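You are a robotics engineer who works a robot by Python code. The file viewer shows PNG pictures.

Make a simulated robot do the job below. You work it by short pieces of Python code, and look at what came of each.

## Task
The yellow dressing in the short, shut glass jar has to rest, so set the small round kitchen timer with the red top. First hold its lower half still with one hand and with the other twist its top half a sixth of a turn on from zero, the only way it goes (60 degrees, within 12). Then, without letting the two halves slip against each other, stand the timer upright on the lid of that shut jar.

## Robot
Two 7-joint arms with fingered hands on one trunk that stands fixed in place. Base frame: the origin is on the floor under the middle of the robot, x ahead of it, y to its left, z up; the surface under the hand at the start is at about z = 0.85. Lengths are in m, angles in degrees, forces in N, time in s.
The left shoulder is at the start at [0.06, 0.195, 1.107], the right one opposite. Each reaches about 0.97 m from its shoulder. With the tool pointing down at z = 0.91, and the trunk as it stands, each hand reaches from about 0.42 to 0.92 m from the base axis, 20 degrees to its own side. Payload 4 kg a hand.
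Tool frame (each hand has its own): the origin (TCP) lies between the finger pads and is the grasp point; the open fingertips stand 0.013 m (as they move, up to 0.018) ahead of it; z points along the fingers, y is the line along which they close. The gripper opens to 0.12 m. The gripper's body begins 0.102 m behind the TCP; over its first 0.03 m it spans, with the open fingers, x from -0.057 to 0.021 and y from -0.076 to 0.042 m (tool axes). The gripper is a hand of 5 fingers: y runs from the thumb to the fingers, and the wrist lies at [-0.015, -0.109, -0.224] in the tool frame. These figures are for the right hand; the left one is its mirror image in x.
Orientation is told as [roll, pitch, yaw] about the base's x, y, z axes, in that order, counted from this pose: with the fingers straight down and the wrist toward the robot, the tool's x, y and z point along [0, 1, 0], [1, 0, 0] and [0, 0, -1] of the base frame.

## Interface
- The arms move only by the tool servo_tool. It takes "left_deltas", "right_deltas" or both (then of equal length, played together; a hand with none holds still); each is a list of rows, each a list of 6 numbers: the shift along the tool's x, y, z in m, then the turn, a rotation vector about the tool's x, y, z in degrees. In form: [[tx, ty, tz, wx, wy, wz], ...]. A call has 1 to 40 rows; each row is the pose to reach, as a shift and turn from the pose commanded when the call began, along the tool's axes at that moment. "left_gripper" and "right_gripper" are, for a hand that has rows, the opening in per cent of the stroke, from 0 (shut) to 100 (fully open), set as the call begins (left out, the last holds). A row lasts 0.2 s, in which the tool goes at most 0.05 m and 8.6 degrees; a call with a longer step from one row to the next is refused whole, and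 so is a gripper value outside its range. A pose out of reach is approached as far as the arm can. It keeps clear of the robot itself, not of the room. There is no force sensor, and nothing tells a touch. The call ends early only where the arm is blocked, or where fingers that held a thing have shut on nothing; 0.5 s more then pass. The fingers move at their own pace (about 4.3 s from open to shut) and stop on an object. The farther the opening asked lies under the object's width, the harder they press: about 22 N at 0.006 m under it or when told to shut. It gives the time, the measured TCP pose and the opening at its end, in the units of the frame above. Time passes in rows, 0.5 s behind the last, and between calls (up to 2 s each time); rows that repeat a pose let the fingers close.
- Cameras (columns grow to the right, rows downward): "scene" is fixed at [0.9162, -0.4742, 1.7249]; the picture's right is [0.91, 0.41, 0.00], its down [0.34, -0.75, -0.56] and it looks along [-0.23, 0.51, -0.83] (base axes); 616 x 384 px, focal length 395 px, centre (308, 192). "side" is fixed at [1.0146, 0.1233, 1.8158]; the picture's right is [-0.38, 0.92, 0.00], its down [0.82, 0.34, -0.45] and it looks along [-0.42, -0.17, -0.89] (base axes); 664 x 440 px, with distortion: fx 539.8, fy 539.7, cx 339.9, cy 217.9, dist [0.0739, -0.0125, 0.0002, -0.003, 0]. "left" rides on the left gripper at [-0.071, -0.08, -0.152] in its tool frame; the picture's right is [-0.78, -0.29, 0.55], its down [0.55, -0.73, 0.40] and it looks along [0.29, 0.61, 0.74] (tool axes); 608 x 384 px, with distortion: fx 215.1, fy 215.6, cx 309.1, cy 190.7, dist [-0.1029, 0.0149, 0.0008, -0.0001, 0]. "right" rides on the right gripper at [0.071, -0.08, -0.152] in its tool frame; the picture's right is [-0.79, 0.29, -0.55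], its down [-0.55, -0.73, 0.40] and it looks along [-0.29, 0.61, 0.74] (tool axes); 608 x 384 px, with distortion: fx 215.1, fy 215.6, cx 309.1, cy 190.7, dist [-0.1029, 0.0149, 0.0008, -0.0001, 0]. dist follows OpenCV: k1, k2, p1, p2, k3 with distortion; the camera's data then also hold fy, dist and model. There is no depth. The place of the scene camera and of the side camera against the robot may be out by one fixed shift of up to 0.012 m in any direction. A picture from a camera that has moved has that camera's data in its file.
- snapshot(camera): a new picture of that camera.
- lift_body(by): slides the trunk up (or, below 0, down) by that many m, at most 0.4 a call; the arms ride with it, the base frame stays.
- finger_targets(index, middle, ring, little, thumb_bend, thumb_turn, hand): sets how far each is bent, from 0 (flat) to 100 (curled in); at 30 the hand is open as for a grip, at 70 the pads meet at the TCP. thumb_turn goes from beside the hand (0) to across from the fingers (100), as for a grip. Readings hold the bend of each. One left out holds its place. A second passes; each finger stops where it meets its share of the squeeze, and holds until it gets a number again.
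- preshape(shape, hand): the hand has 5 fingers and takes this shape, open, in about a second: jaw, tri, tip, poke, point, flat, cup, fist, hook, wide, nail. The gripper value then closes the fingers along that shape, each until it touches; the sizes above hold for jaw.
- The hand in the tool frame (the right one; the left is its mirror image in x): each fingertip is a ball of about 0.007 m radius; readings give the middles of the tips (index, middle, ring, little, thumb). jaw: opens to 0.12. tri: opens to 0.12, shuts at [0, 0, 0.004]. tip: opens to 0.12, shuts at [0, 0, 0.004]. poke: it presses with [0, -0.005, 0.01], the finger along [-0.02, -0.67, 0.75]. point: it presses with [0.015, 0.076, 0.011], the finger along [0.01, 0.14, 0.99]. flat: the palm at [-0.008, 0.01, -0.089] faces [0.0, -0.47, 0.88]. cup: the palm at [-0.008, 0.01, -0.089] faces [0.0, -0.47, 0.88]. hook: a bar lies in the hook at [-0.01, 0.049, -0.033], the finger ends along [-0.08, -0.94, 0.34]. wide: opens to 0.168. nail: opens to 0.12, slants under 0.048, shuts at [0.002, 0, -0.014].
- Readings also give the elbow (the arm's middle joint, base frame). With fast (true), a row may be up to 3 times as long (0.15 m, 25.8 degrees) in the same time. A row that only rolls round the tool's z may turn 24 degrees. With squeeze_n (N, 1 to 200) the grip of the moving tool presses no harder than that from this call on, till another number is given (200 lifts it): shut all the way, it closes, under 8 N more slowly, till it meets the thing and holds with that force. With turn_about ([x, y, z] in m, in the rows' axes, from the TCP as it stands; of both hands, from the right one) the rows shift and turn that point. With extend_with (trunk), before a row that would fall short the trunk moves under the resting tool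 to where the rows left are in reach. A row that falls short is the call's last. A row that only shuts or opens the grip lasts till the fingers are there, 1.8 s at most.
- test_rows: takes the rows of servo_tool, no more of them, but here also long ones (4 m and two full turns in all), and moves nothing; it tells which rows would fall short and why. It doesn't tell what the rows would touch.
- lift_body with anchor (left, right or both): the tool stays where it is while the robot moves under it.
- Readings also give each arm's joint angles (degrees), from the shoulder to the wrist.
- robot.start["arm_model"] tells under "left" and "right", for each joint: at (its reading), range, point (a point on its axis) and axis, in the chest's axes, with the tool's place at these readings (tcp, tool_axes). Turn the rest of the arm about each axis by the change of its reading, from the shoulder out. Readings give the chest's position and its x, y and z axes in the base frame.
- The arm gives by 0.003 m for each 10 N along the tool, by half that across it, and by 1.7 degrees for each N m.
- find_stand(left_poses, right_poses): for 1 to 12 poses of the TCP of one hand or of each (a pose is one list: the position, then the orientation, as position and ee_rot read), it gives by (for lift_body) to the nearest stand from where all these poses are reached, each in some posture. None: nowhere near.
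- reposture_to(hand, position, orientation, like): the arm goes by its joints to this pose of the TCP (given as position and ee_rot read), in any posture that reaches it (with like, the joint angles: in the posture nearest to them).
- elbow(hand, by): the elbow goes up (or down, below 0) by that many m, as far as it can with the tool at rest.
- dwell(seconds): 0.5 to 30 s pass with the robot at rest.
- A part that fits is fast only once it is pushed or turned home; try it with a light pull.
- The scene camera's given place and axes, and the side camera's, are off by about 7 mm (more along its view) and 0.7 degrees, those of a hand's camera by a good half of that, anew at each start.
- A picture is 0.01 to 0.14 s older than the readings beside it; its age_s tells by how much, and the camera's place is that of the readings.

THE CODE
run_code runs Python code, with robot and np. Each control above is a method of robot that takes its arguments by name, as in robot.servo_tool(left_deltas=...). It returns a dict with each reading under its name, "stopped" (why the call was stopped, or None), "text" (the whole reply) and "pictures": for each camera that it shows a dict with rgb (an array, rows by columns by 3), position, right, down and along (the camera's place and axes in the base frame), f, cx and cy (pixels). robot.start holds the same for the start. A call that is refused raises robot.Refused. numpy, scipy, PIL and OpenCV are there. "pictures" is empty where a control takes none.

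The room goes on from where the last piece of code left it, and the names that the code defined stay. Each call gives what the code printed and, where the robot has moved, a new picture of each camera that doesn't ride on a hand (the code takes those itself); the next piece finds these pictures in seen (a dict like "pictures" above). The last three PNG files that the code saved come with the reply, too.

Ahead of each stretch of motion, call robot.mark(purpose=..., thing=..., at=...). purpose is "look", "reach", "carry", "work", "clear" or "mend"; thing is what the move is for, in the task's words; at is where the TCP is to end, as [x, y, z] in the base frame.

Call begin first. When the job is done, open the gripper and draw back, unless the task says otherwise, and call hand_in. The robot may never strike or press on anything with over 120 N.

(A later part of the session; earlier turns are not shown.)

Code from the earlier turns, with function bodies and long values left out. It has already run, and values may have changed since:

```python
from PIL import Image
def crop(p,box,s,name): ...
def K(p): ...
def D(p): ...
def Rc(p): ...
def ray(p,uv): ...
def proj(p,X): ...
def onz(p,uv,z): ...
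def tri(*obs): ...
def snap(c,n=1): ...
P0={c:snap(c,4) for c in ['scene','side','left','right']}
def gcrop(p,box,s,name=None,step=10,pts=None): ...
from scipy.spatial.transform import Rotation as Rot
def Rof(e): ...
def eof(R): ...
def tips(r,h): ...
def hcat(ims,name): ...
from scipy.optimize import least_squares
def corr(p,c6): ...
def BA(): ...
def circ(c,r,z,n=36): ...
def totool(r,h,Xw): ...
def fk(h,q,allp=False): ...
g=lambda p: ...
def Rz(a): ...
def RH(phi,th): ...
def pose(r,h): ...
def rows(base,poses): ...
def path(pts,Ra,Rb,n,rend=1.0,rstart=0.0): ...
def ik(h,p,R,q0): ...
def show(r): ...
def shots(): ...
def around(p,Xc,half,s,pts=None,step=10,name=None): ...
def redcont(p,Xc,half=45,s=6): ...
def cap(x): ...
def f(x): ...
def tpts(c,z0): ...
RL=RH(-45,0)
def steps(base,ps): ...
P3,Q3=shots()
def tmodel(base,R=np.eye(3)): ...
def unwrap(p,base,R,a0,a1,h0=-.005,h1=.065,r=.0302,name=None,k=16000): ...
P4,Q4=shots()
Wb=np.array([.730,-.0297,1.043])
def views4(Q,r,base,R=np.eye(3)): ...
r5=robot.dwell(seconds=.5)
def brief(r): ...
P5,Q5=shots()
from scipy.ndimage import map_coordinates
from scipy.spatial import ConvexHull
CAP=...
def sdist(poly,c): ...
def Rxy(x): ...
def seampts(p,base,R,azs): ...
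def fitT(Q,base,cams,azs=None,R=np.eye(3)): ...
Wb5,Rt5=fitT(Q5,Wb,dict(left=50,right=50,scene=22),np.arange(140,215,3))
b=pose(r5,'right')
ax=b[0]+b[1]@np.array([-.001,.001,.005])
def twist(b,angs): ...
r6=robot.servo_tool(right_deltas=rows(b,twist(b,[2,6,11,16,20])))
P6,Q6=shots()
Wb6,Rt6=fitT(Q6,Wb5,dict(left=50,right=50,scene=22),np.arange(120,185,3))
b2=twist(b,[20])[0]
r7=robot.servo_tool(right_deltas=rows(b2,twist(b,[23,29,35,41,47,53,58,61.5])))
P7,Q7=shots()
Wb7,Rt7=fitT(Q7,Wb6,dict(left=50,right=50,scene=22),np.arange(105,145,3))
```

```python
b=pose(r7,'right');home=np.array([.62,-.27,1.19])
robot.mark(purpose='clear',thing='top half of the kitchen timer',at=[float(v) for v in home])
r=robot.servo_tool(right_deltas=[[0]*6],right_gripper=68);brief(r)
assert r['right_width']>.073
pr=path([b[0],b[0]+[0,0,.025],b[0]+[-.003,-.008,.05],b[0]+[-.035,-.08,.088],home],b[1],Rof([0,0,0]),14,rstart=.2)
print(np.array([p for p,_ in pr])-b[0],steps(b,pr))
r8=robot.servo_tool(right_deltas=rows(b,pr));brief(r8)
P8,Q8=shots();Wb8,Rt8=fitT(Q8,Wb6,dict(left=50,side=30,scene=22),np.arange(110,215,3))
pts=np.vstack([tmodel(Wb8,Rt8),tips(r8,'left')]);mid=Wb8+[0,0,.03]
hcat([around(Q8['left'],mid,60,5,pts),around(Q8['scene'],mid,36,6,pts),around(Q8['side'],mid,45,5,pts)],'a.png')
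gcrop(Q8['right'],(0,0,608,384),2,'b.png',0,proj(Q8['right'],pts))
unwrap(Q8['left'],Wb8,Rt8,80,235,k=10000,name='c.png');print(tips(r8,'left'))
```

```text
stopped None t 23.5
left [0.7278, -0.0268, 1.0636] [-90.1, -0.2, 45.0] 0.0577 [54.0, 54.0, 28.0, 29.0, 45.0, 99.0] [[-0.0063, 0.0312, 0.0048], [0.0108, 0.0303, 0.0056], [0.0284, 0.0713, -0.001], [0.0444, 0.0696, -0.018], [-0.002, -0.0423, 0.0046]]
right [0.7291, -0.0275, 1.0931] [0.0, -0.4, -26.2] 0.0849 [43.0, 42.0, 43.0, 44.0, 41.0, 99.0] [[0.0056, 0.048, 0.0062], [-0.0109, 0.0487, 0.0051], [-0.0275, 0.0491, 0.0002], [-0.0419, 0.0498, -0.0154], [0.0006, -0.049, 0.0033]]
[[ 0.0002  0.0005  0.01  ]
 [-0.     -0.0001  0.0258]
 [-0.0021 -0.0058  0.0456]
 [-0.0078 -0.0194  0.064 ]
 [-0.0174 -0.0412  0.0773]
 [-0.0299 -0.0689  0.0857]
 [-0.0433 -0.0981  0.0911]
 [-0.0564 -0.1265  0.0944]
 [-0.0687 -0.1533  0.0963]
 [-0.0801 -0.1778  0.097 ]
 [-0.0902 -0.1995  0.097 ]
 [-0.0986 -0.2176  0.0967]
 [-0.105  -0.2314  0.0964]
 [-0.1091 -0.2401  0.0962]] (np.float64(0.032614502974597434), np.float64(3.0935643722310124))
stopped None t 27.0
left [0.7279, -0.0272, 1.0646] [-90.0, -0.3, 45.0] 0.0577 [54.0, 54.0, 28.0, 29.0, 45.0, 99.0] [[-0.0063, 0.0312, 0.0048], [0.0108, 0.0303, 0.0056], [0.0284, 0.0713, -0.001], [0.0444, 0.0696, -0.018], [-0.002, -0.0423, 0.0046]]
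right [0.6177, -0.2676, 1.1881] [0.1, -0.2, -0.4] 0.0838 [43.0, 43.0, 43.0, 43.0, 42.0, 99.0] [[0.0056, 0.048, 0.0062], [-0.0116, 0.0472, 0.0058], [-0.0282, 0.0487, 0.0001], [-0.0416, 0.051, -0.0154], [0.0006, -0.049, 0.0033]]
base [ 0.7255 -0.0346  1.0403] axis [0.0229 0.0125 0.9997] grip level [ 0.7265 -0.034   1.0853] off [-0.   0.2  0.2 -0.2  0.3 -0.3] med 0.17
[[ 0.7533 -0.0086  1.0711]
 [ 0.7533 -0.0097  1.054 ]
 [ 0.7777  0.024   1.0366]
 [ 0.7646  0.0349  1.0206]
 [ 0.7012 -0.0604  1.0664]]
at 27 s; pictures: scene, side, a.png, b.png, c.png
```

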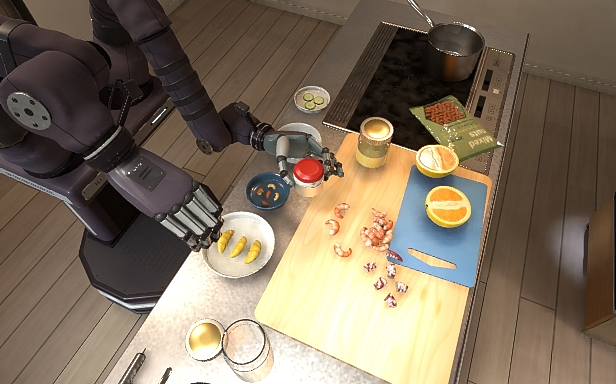

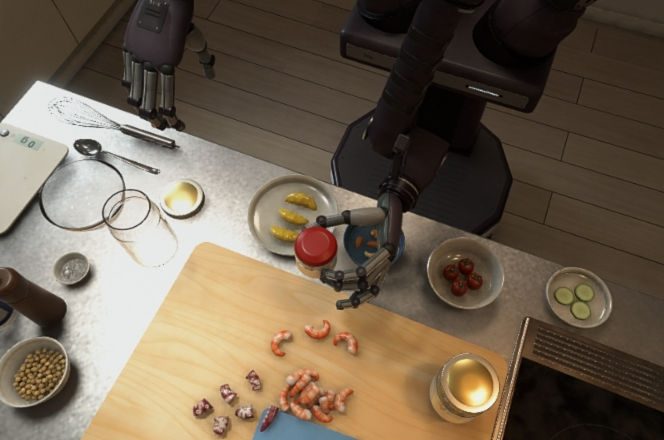

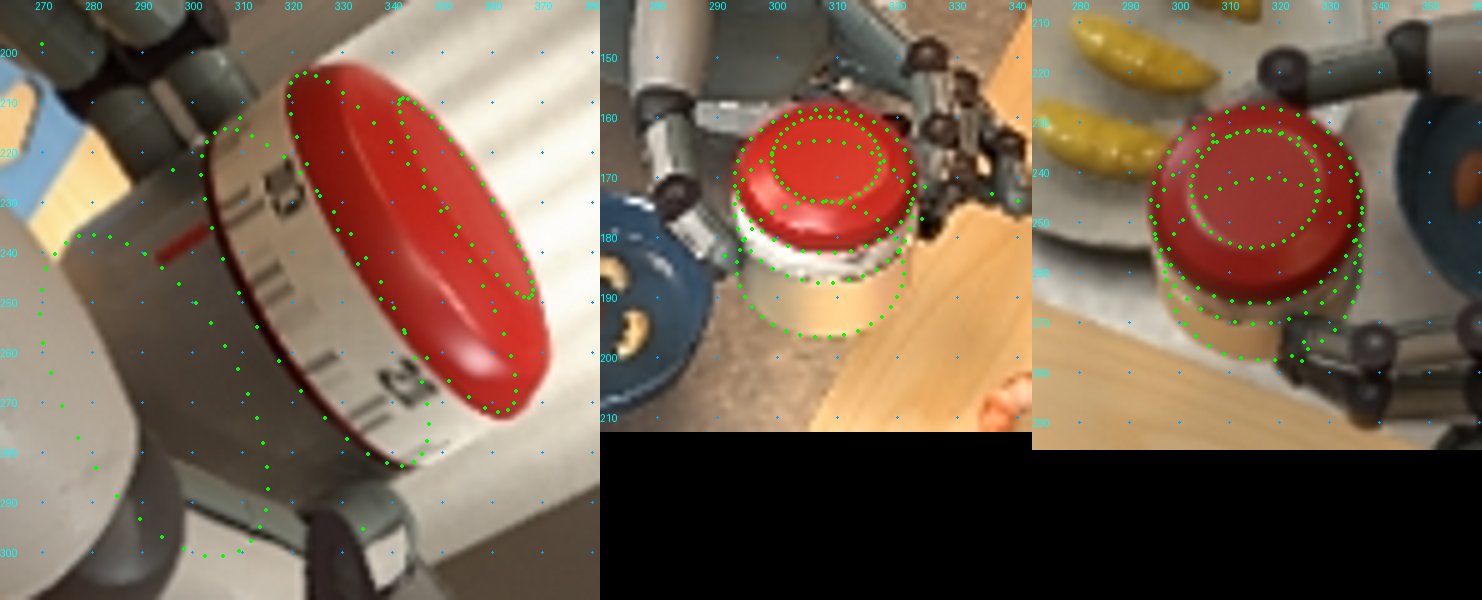

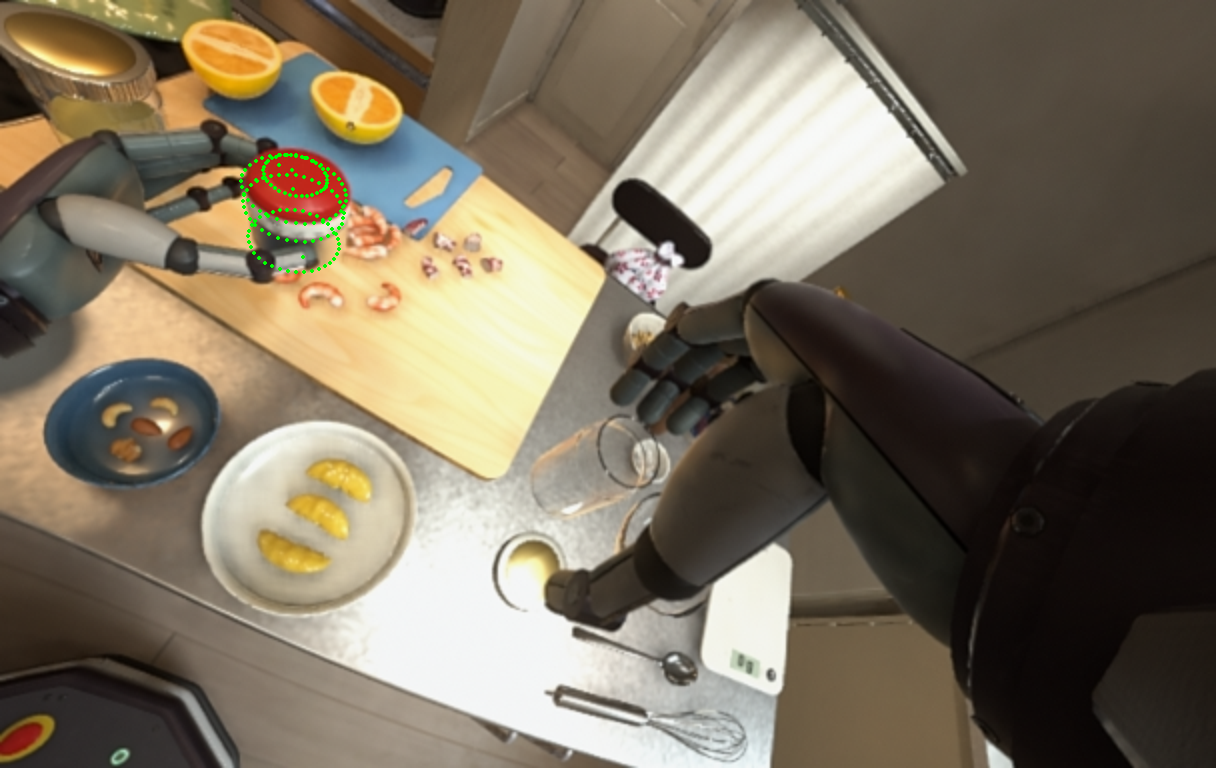

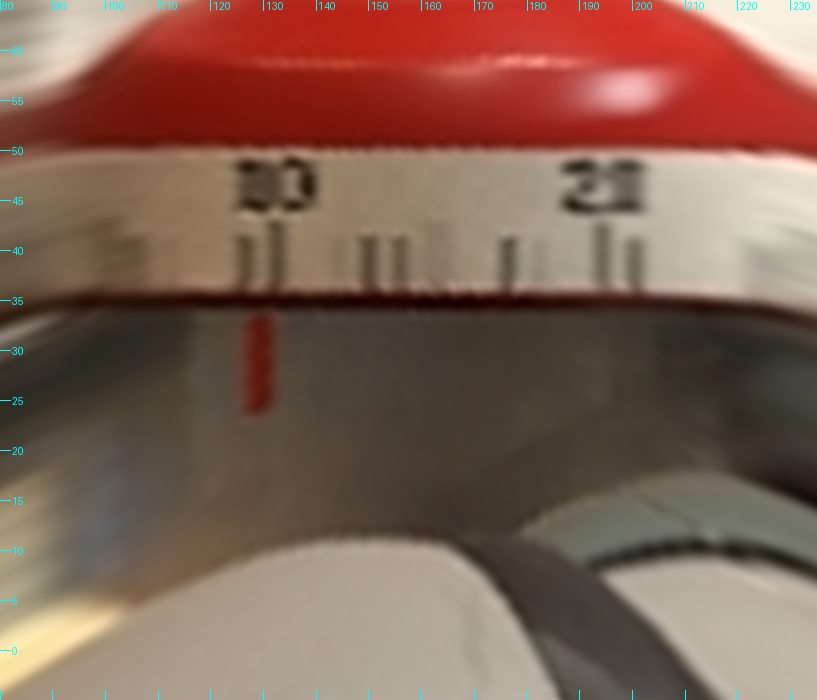

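```python
jc=np.array([.7987,.2375]);pts=np.vstack([circ(jc,.0415,.982),circ(jc,.033,.983)])
hcat([around(Q3['left'],[*jc,.97],45,8,pts),gcrop(Q8['right'],(0,0,90,80),8,pts=proj(Q8['right'],pts))],'a.png')
hcat([around(Q8['side'],[*jc,.98],40,9,pts),around(Q8['scene'],[*jc,.98],24,15,pts)],'b.png')
pts=np.vstack([tmodel(Wb8,Rt8),tips(r8,'left')])
hcat([around(Q8['right'],mid,45,8,pts),around(Q8['right'],mid,45,8)],'c.png')
```

```text
at 27 s; pictures: a.png, b.png, c.png
```

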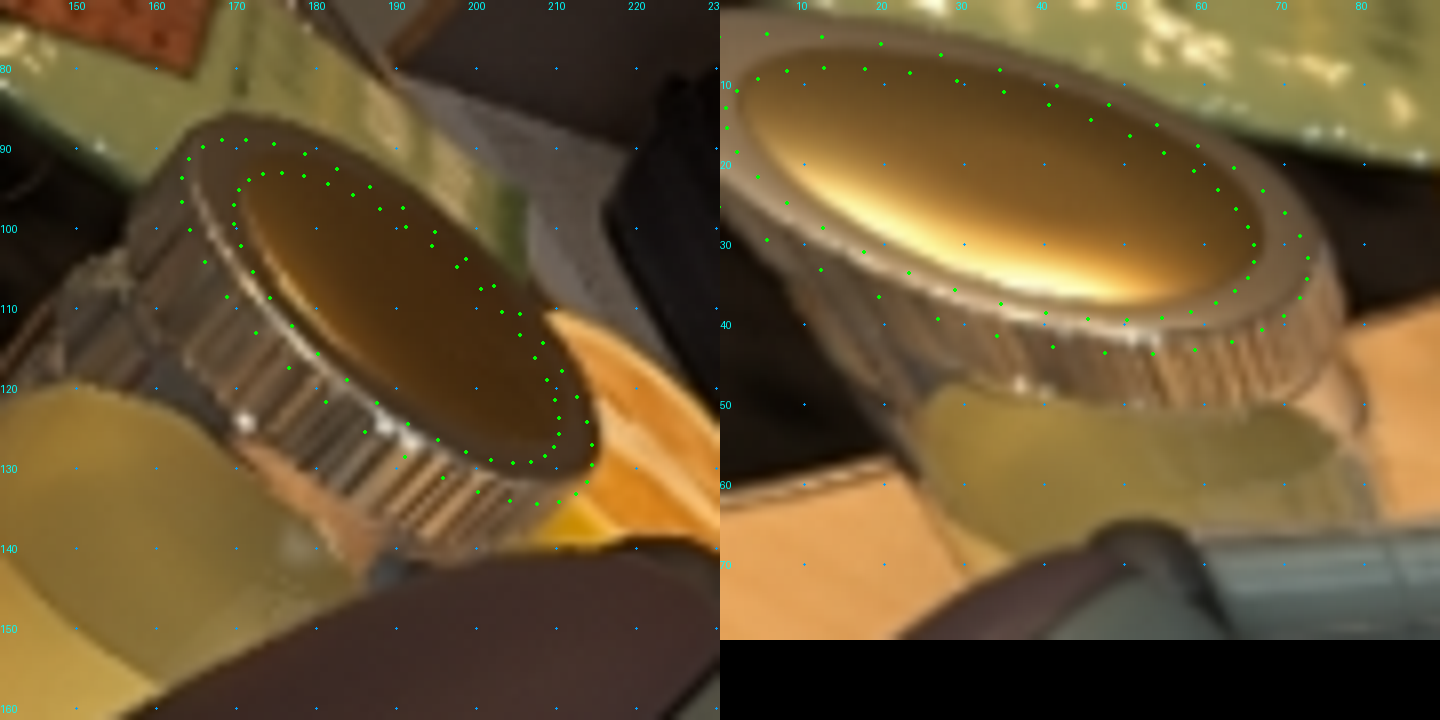

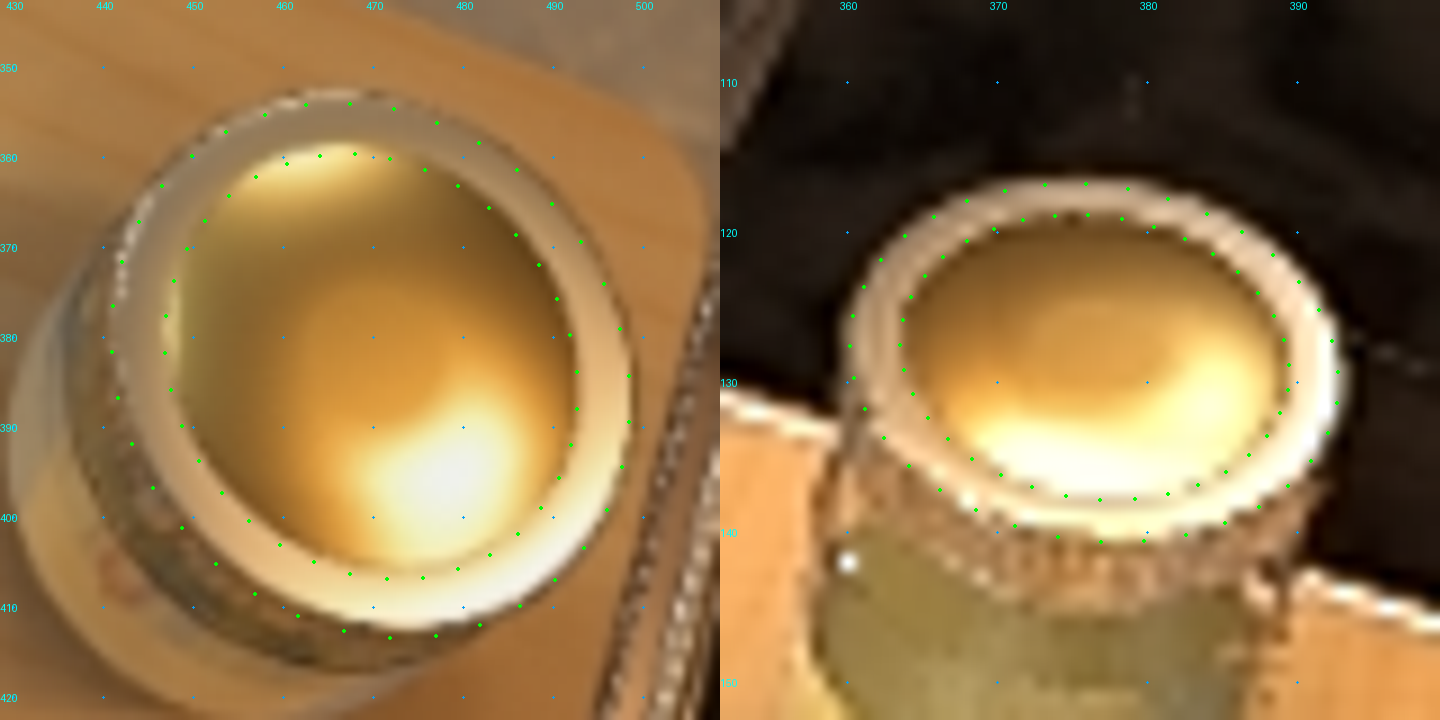

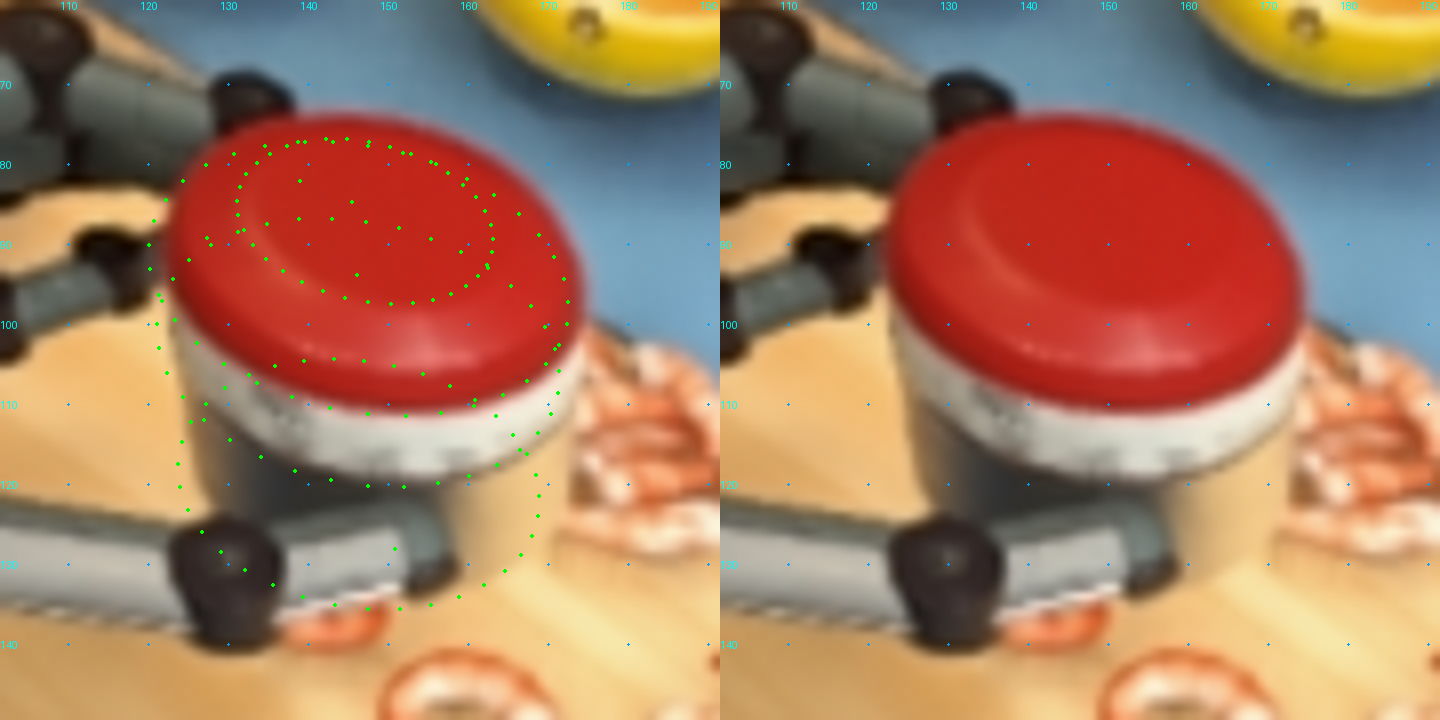

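```python
J0=[*jc,.983]
JL,e=tri(*[(p,proj(p,J0)[0]+o) for p,o in[(Q3['left'],(1,-2.3)),(Q8['right'],(.8,-2.3)),(Q8['side'],(.4,-.7)),(Q8['scene'],(0,0))]]);print(JL,e)
bl=pose(r8,'left');tbL=totool(r8,'left',Wb8+[.0005,0,.001]);print(tbL)
place=JL-RL@tbL;hv=place+[0,0,.012]
pl=path([bl[0],(bl[0]+place)/2*[1,1,0]+[0,0,1.078],place+[-.012,-.042,.062],place+[-.002,-.007,.042],hv],bl[1],RL,18)
print(np.array([p for p,_ in pl])-place);rl=rows(bl,pl);t=robot.test_rows(left_deltas=rl)['text'];print(t);assert t.startswith('every')
robot.mark(purpose='carry',thing='kitchen timer',at=[float(v) for v in place])
r9=robot.servo_tool(left_deltas=rl);brief(r9)
P9,Q9=shots();p9,R9=pose(r9,'left');Wb9,Rt9=fitT(Q9,p9+R9@totool(r8,'left',Wb8),dict(left=50,side=26,scene=18),np.arange(110,215,3),Rt8)
def views9(Q,r,Wb,Rt):
    pts=np.vstack([tmodel(Wb,Rt),tips(r,'left'),circ(JL,.0415,JL[2])]);mid=Wb+[0,0,.015]
    hcat([around(Q['left'],mid,72,5,pts),around(Q['left'],mid,72,5)],'a.png')
    hcat([around(Q['scene'],mid,30,8,pts),around(Q['scene'],mid,30,8),around(Q['side'],mid,48,5,pts)],'b.png')
    hcat([gcrop(Q['right'],(0,0,100,70),7,pts=proj(Q['right'],pts)),gcrop(Q['right'],(0,0,100,70),7)],'c.png')
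views9(Q9,r9,Wb9,Rt9);print(totool(r9,'left',Wb9))
```

```text
[0.7992 0.237  0.9863] [0.0018, 0.0018, 0.0008, 0.0019]
[ 0.0232 -0.0067  0.0039]
[[-0.0714 -0.2648  0.0559]
 [-0.0685 -0.2545  0.0571]
 [-0.0649 -0.2411  0.0587]
 [-0.0605 -0.2252  0.0605]
 [-0.0556 -0.2071  0.0624]
 [-0.0502 -0.1873  0.0644]
 [-0.0446 -0.1663  0.0663]
 [-0.0389 -0.1445  0.0679]
 [-0.0332 -0.1224  0.0692]
 [-0.0275 -0.1003  0.0695]
 [-0.0218 -0.0784  0.0684]
 [-0.0161 -0.0571  0.0655]
 [-0.0105 -0.0365  0.0604]
 [-0.0054 -0.0189  0.053 ]
 [-0.0021 -0.0074  0.0426]
 [-0.0007 -0.0025  0.0305]
 [-0.0002 -0.0007  0.0196]
 [ 0.     -0.      0.012 ]]
every row is in reach
left fingertips at the last pose, as now bent (base frame): [[0.826, 0.263, 1.025], [0.826, 0.262, 1.008], [0.85, 0.296, 0.991], [0.837, 0.307, 0.975], [0.773, 0.213, 1.022]]
stopped None t 31.2
left [0.799, 0.2446, 1.0192] [-89.9, 0.4, 44.8] 0.0577 [54.0, 54.0, 28.0, 29.0, 45.0, 99.0] [[-0.0063, 0.0307, 0.0054], [0.0108, 0.0303, 0.0056], [0.0284, 0.0713, -0.001], [0.0444, 0.0696, -0.018], [-0.002, -0.0423, 0.0046]]
right [0.6177, -0.2673, 1.1883] [0.0, -0.2, -0.4] 0.0838 [43.0, 43.0, 43.0, 43.0, 42.0, 99.0] [[0.0056, 0.048, 0.0062], [-0.0116, 0.0472, 0.0058], [-0.0282, 0.0487, 0.0001], [-0.0416, 0.051, -0.0154], [0.0006, -0.049, 0.0033]]
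base [0.7974 0.2382 0.9968] axis [0.021  0.0113 0.9997] grip level [0.7984 0.2387 1.0418] off [ 0.   0.5  0.7  0.1  0.4 -0. ] med 0.24
[ 0.0225 -0.0054  0.0035]
at 31 s; pictures: scene, side, a.png, b.png, c.png
```

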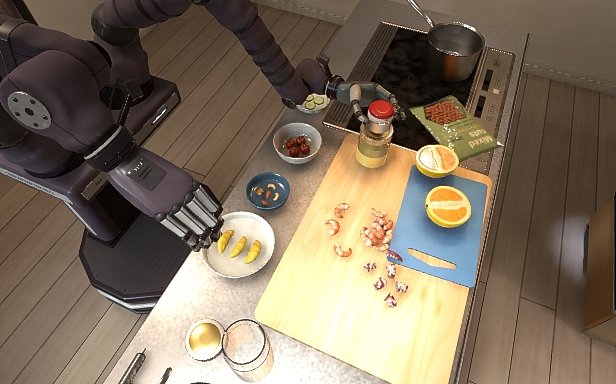

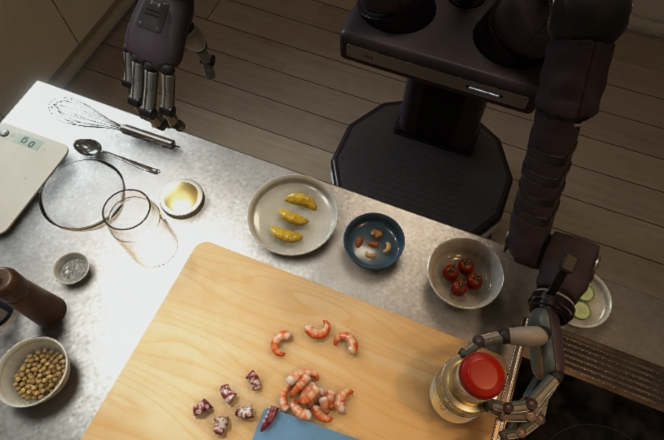

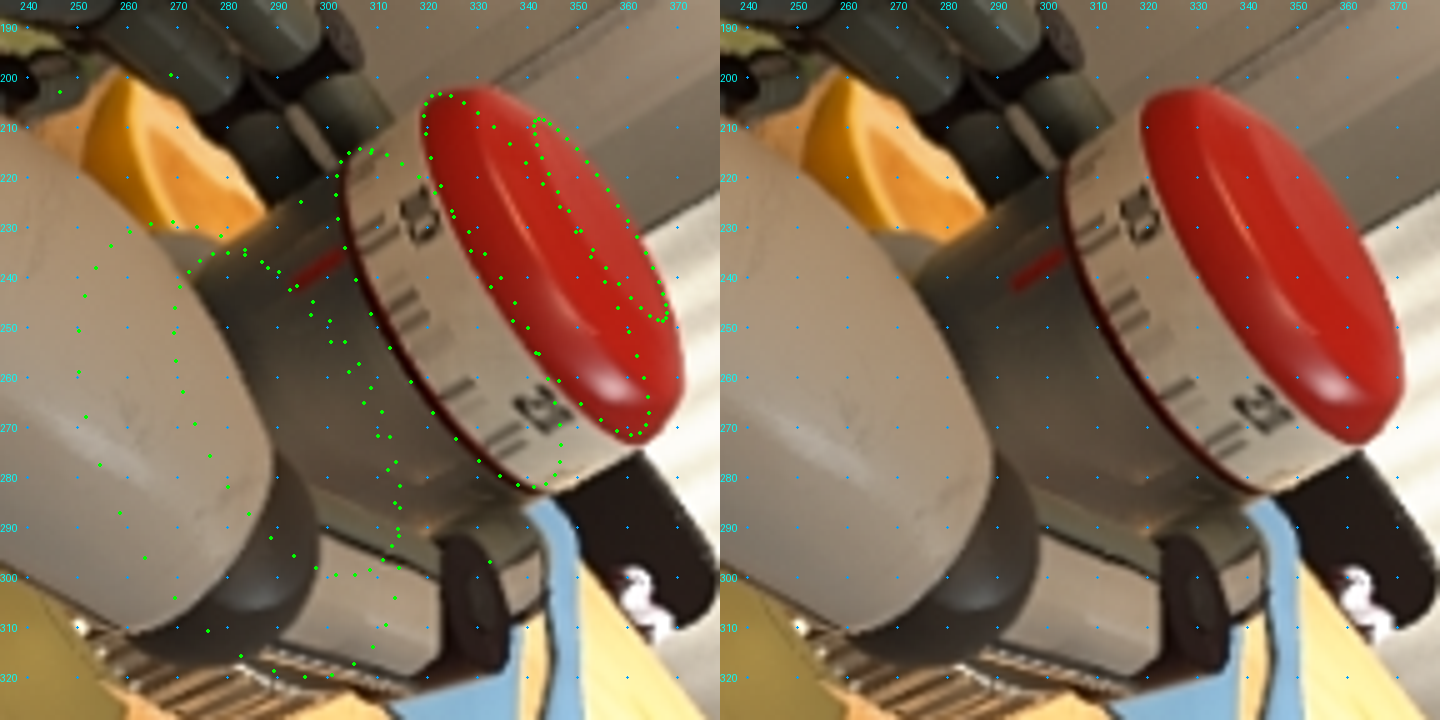

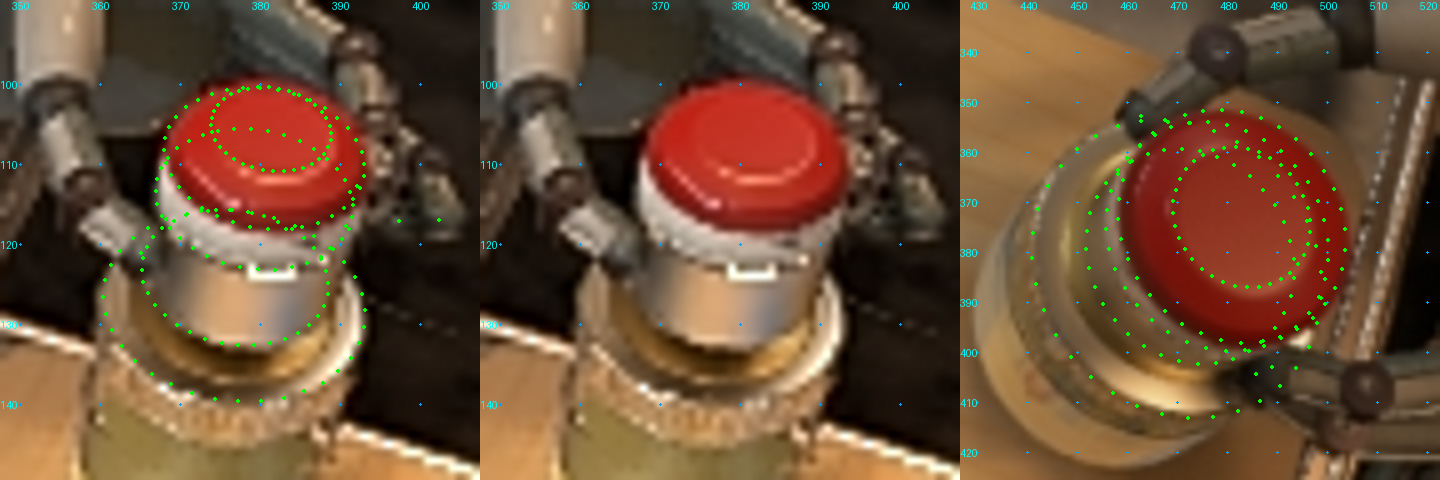

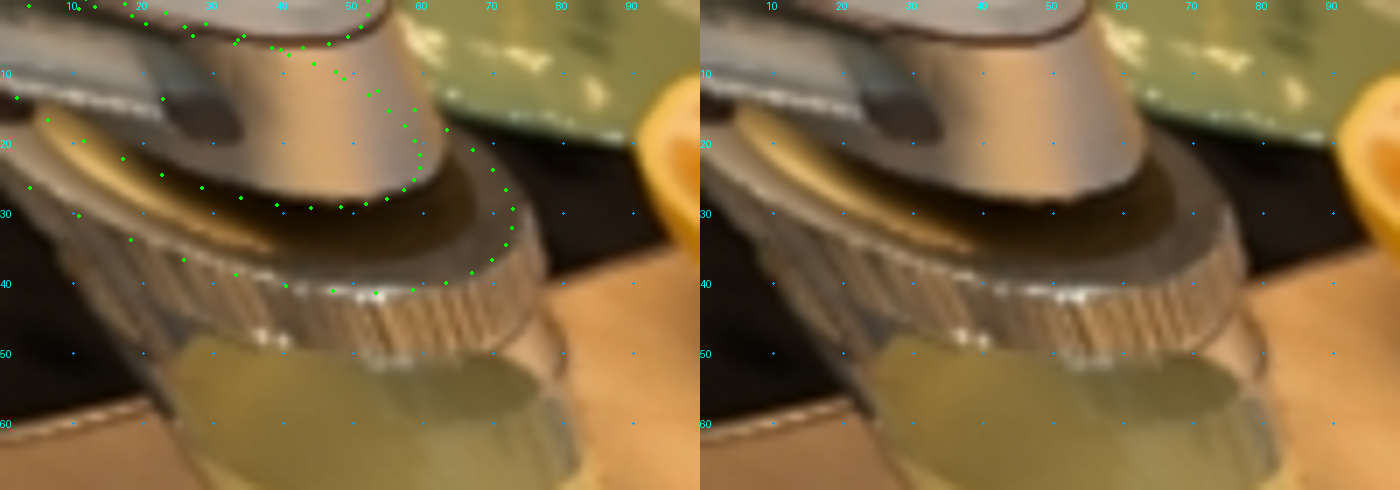

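```python
bl=pose(r9,'left');pl=[(bl[0]+np.array([.0008,-.001,-.0122])*s,bl[1]) for s in(.35,.65,.87,1)]
r10=robot.servo_tool(left_deltas=rows(bl,pl));brief(r10)
P10,Q10=shots();Wb10,Rt10=fitT(Q10,Wb9+[0,0,-.012],dict(left=50,side=26,scene=18),np.arange(110,215,3),Rt9)
views9(Q10,r10,Wb10,Rt10);print(totool(r10,'left',Wb10))
```

```text
stopped None t 32.3
left [0.7999, 0.2443, 1.0088] [-90.0, 0.1, 44.9] 0.0577 [54.0, 54.0, 28.0, 29.0, 45.0, 99.0] [[-0.0065, 0.0303, 0.0051], [0.0108, 0.0303, 0.0056], [0.0284, 0.0713, -0.001], [0.0444, 0.0696, -0.018], [-0.002, -0.0423, 0.0046]]
right [0.6173, -0.2674, 1.1884] [0.0, -0.2, -0.4] 0.0838 [43.0, 43.0, 43.0, 43.0, 42.0, 99.0] [[0.0056, 0.048, 0.0062], [-0.0116, 0.0472, 0.0058], [-0.0282, 0.0487, 0.0001], [-0.0416, 0.051, -0.0154], [0.0006, -0.049, 0.0033]]
base [0.799  0.2384 0.9868] axis [ 0.0219 -0.0152  0.9996] grip level [0.8    0.2377 1.0318] off [-0.1  0.1  0.1 -0.3  0.3  0. ] med 0.23
[ 0.022  -0.0048  0.0036]
at 32 s; pictures: scene, side, a.png, b.png, c.png
```

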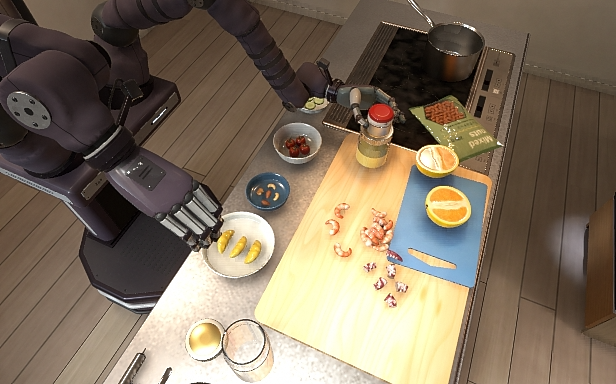

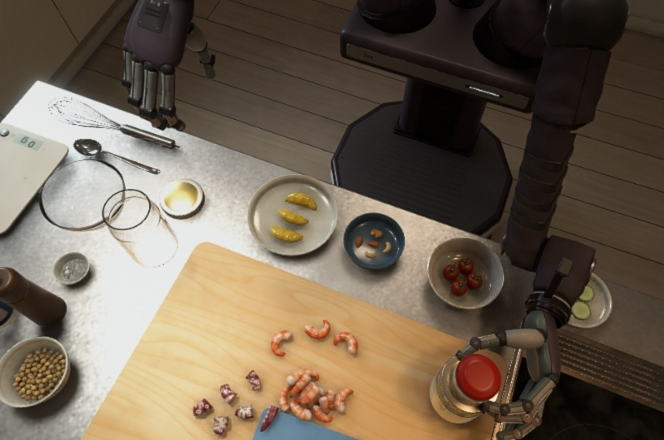

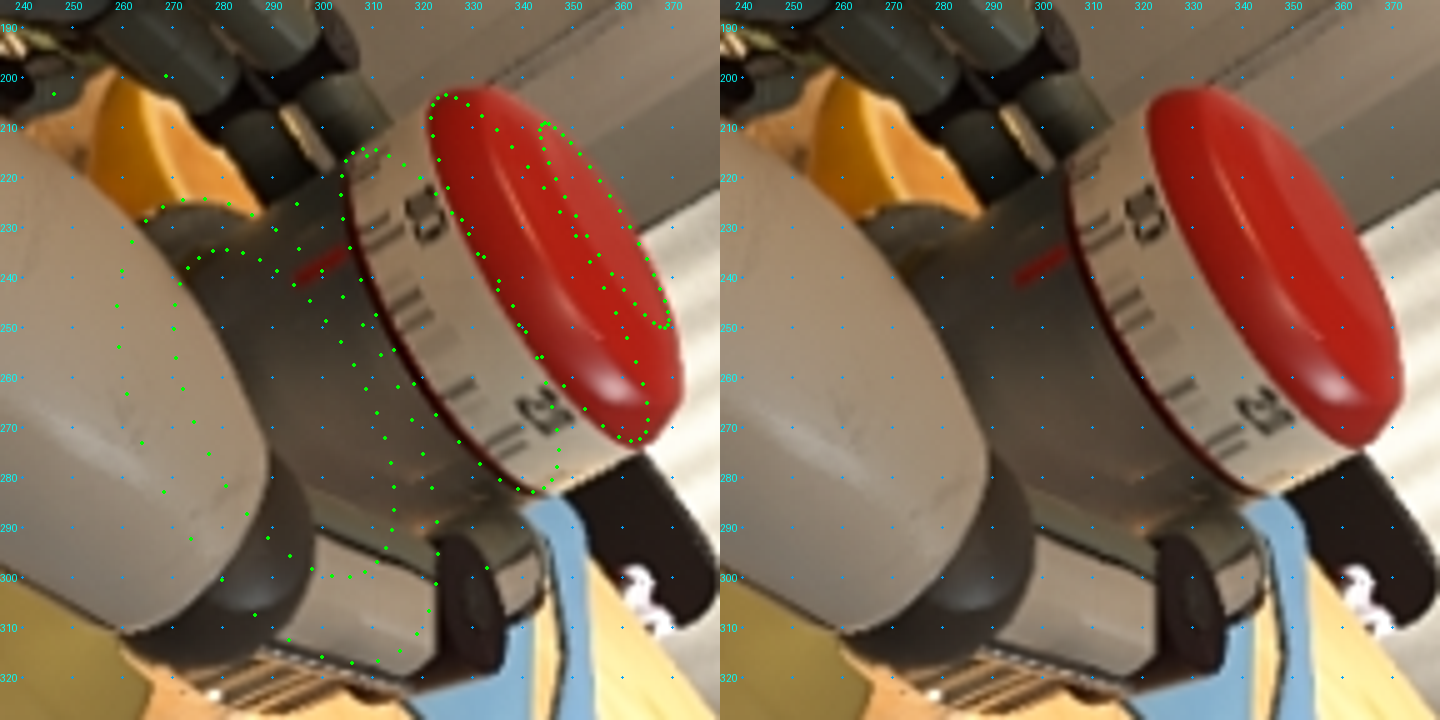

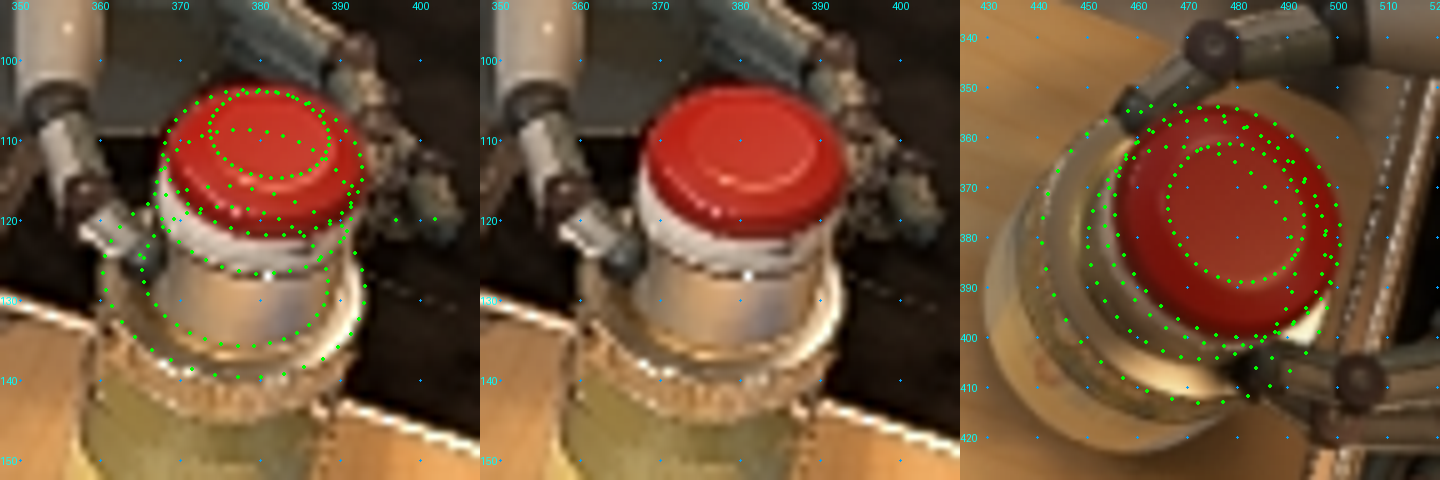

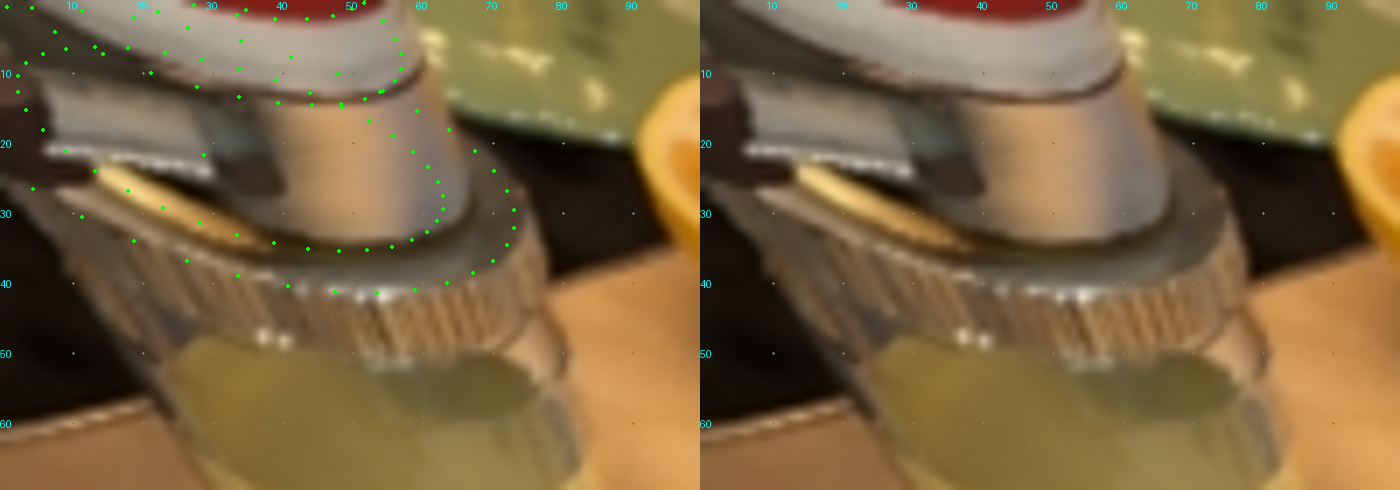

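```python
bl=pose(r10,'left');z=RL[:,2];end=bl[0]-.14*z+[0,0,.10]
robot.mark(purpose='clear',thing='kitchen timer',at=[float(v) for v in end])
r=robot.finger_targets(index=30,middle=30,thumb_bend=30,hand='left');brief(r)
ft=np.array(r['left_fingertips']);assert ft[0,1]>.042 and ft[1,1]>.042 and ft[4,1]<-.052
bl=pose(r,'left')
pl=path([bl[0],bl[0]-.04*z+[0,0,.009],bl[0]-.09*z+[0,0,.04],end],bl[1],RL,10);rl=rows(bl,pl)
t=robot.test_rows(left_deltas=rl)['text'];print(t);assert t.startswith('every')
r11=robot.servo_tool(left_deltas=rl);brief(r11)
P11,Q11=shots();Wb11,Rt11=fitT(Q11,Wb10,dict(left=30,side=26,scene=18))
views9(Q11,r11,Wb11,Rt11);hcat([around(Q11['left'],Wb11+[0,0,.03],28,12,step=0),unwrap(Q11['left'],Wb11,Rt11,80,220,k=10000)],'a.png')
d=[Image.fromarray(np.clip(np.abs(P11[c]['rgb'].astype(int)-P0[c]['rgb'])*3,0,255).astype(np.uint8)) for c in('scene','side')];hcat(d,'c.png')
```

```text
stopped None t 33.5
left [0.8015, 0.2447, 1.0074] [-89.9, 0.4, 45.0] 0.118 [30.0, 31.0, 28.0, 29.0, 31.0, 99.0] [[-0.0059, 0.0669, 0.004], [0.011, 0.0649, 0.0061], [0.0284, 0.0713, -0.001], [0.0444, 0.0696, -0.018], [0.0034, -0.0659, 0.0025]]
right [0.6186, -0.2679, 1.1874] [0.0, -0.2, -0.4] 0.0838 [43.0, 43.0, 43.0, 43.0, 42.0, 99.0] [[0.0056, 0.048, 0.0062], [-0.0116, 0.0472, 0.0058], [-0.0282, 0.0487, 0.0001], [-0.0416, 0.051, -0.0154], [0.0006, -0.049, 0.0033]]
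every row is in reach
left fingertips at the last pose, as now bent (base frame): [[0.751, 0.386, 1.114], [0.75, 0.384, 1.097], [0.75, 0.394, 1.08], [0.737, 0.405, 1.064], [0.655, 0.295, 1.105]]
stopped None t 36.0
left [0.7006, 0.3428, 1.1077] [-90.0, 0.0, 45.0] 0.1181 [30.0, 30.0, 28.0, 29.0, 31.0, 99.0] [[-0.0059, 0.0669, 0.004], [0.0112, 0.0671, 0.0053], [0.0284, 0.0713, -0.001], [0.0444, 0.0696, -0.018], [0.0034, -0.0659, 0.0025]]
right [0.6186, -0.2676, 1.1876] [0.0, -0.2, -0.4] 0.0838 [43.0, 43.0, 43.0, 43.0, 42.0, 99.0] [[0.0056, 0.048, 0.0062], [-0.0116, 0.0472, 0.0058], [-0.0282, 0.0487, 0.0001], [-0.0416, 0.051, -0.0154], [0.0006, -0.049, 0.0033]]
base [0.7991 0.2384 0.9866] axis [ 0.0281 -0.0089  0.9996] grip level [0.8003 0.238  1.0315] off [-0.3 -0.3 -0.2 -0.5  0.1  0.2] med 0.24
at 36 s; pictures: scene, side, b.png, a.png, c.png
```

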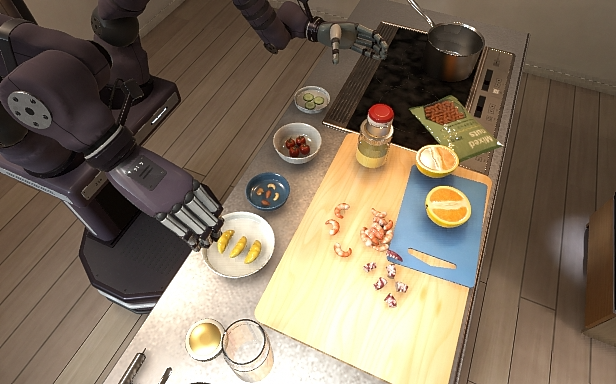

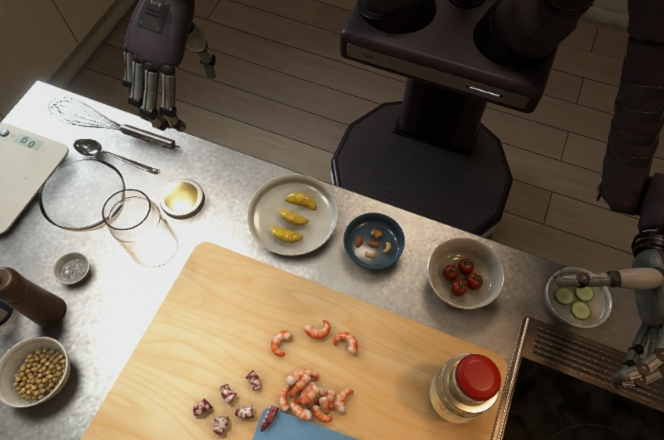

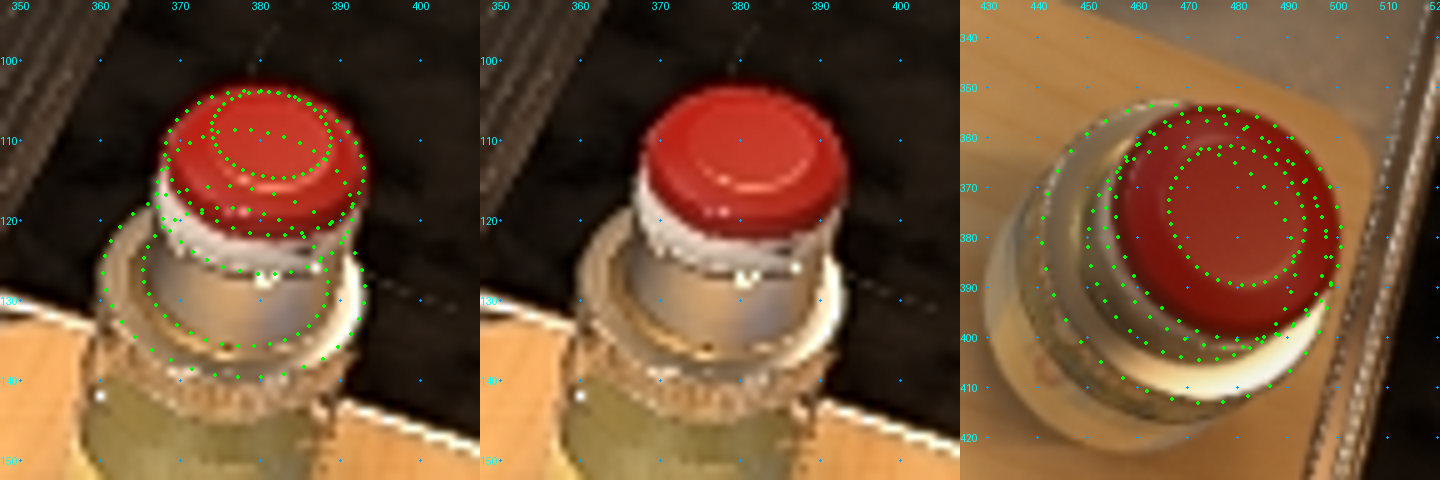

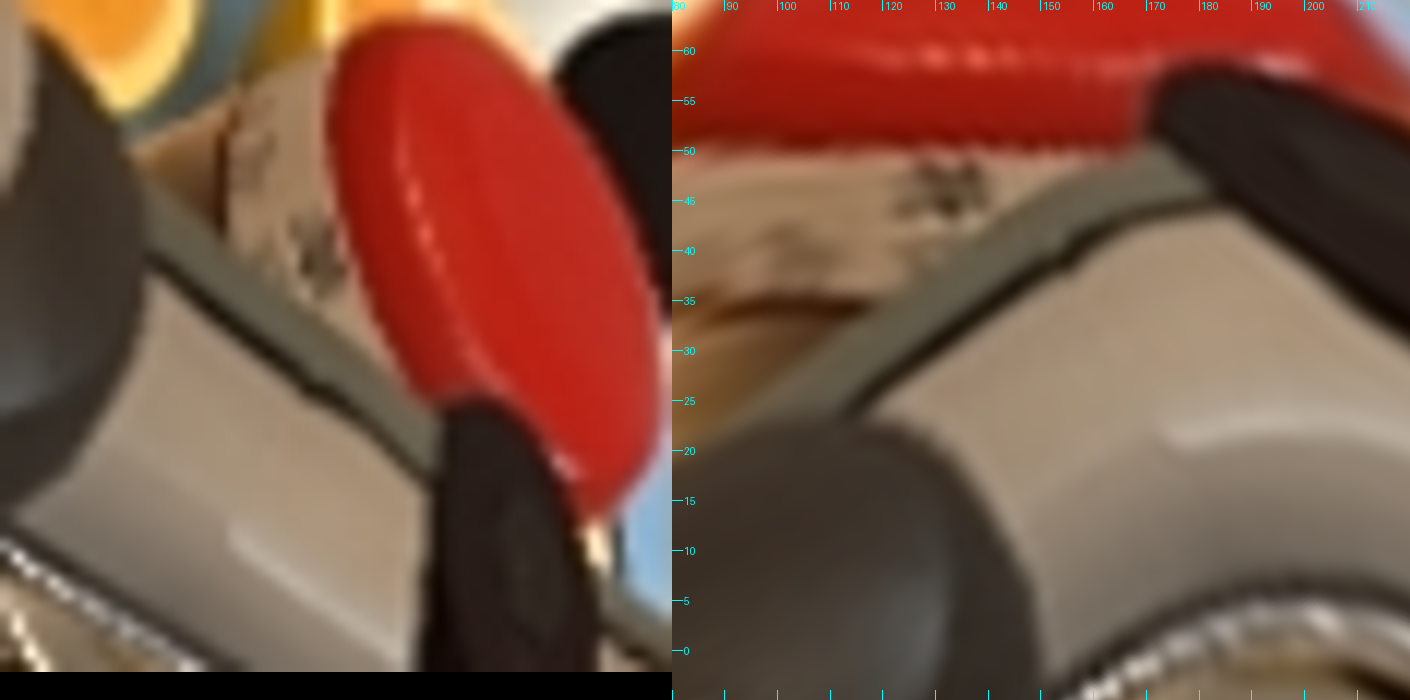

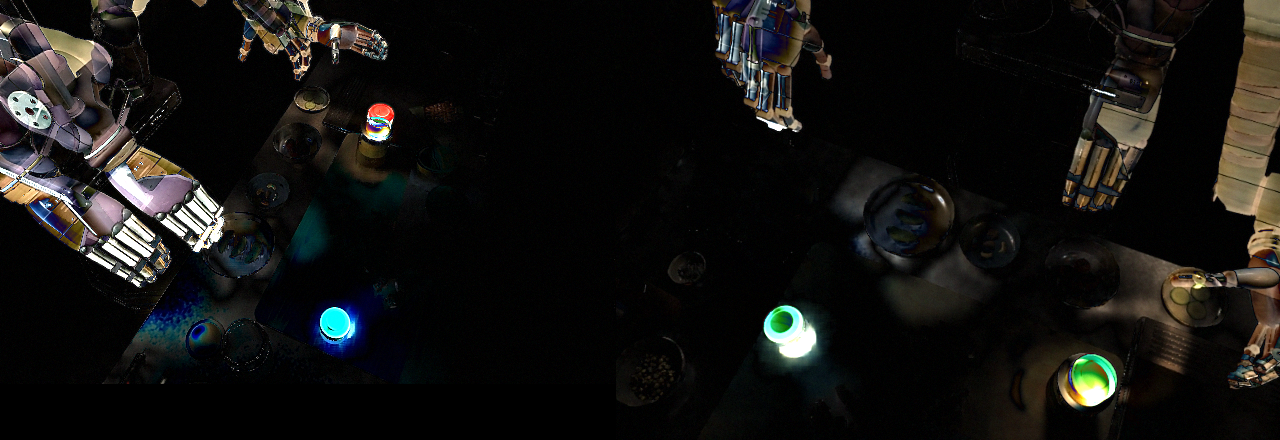

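Request:
hand_in()

```text
Handed in.
```

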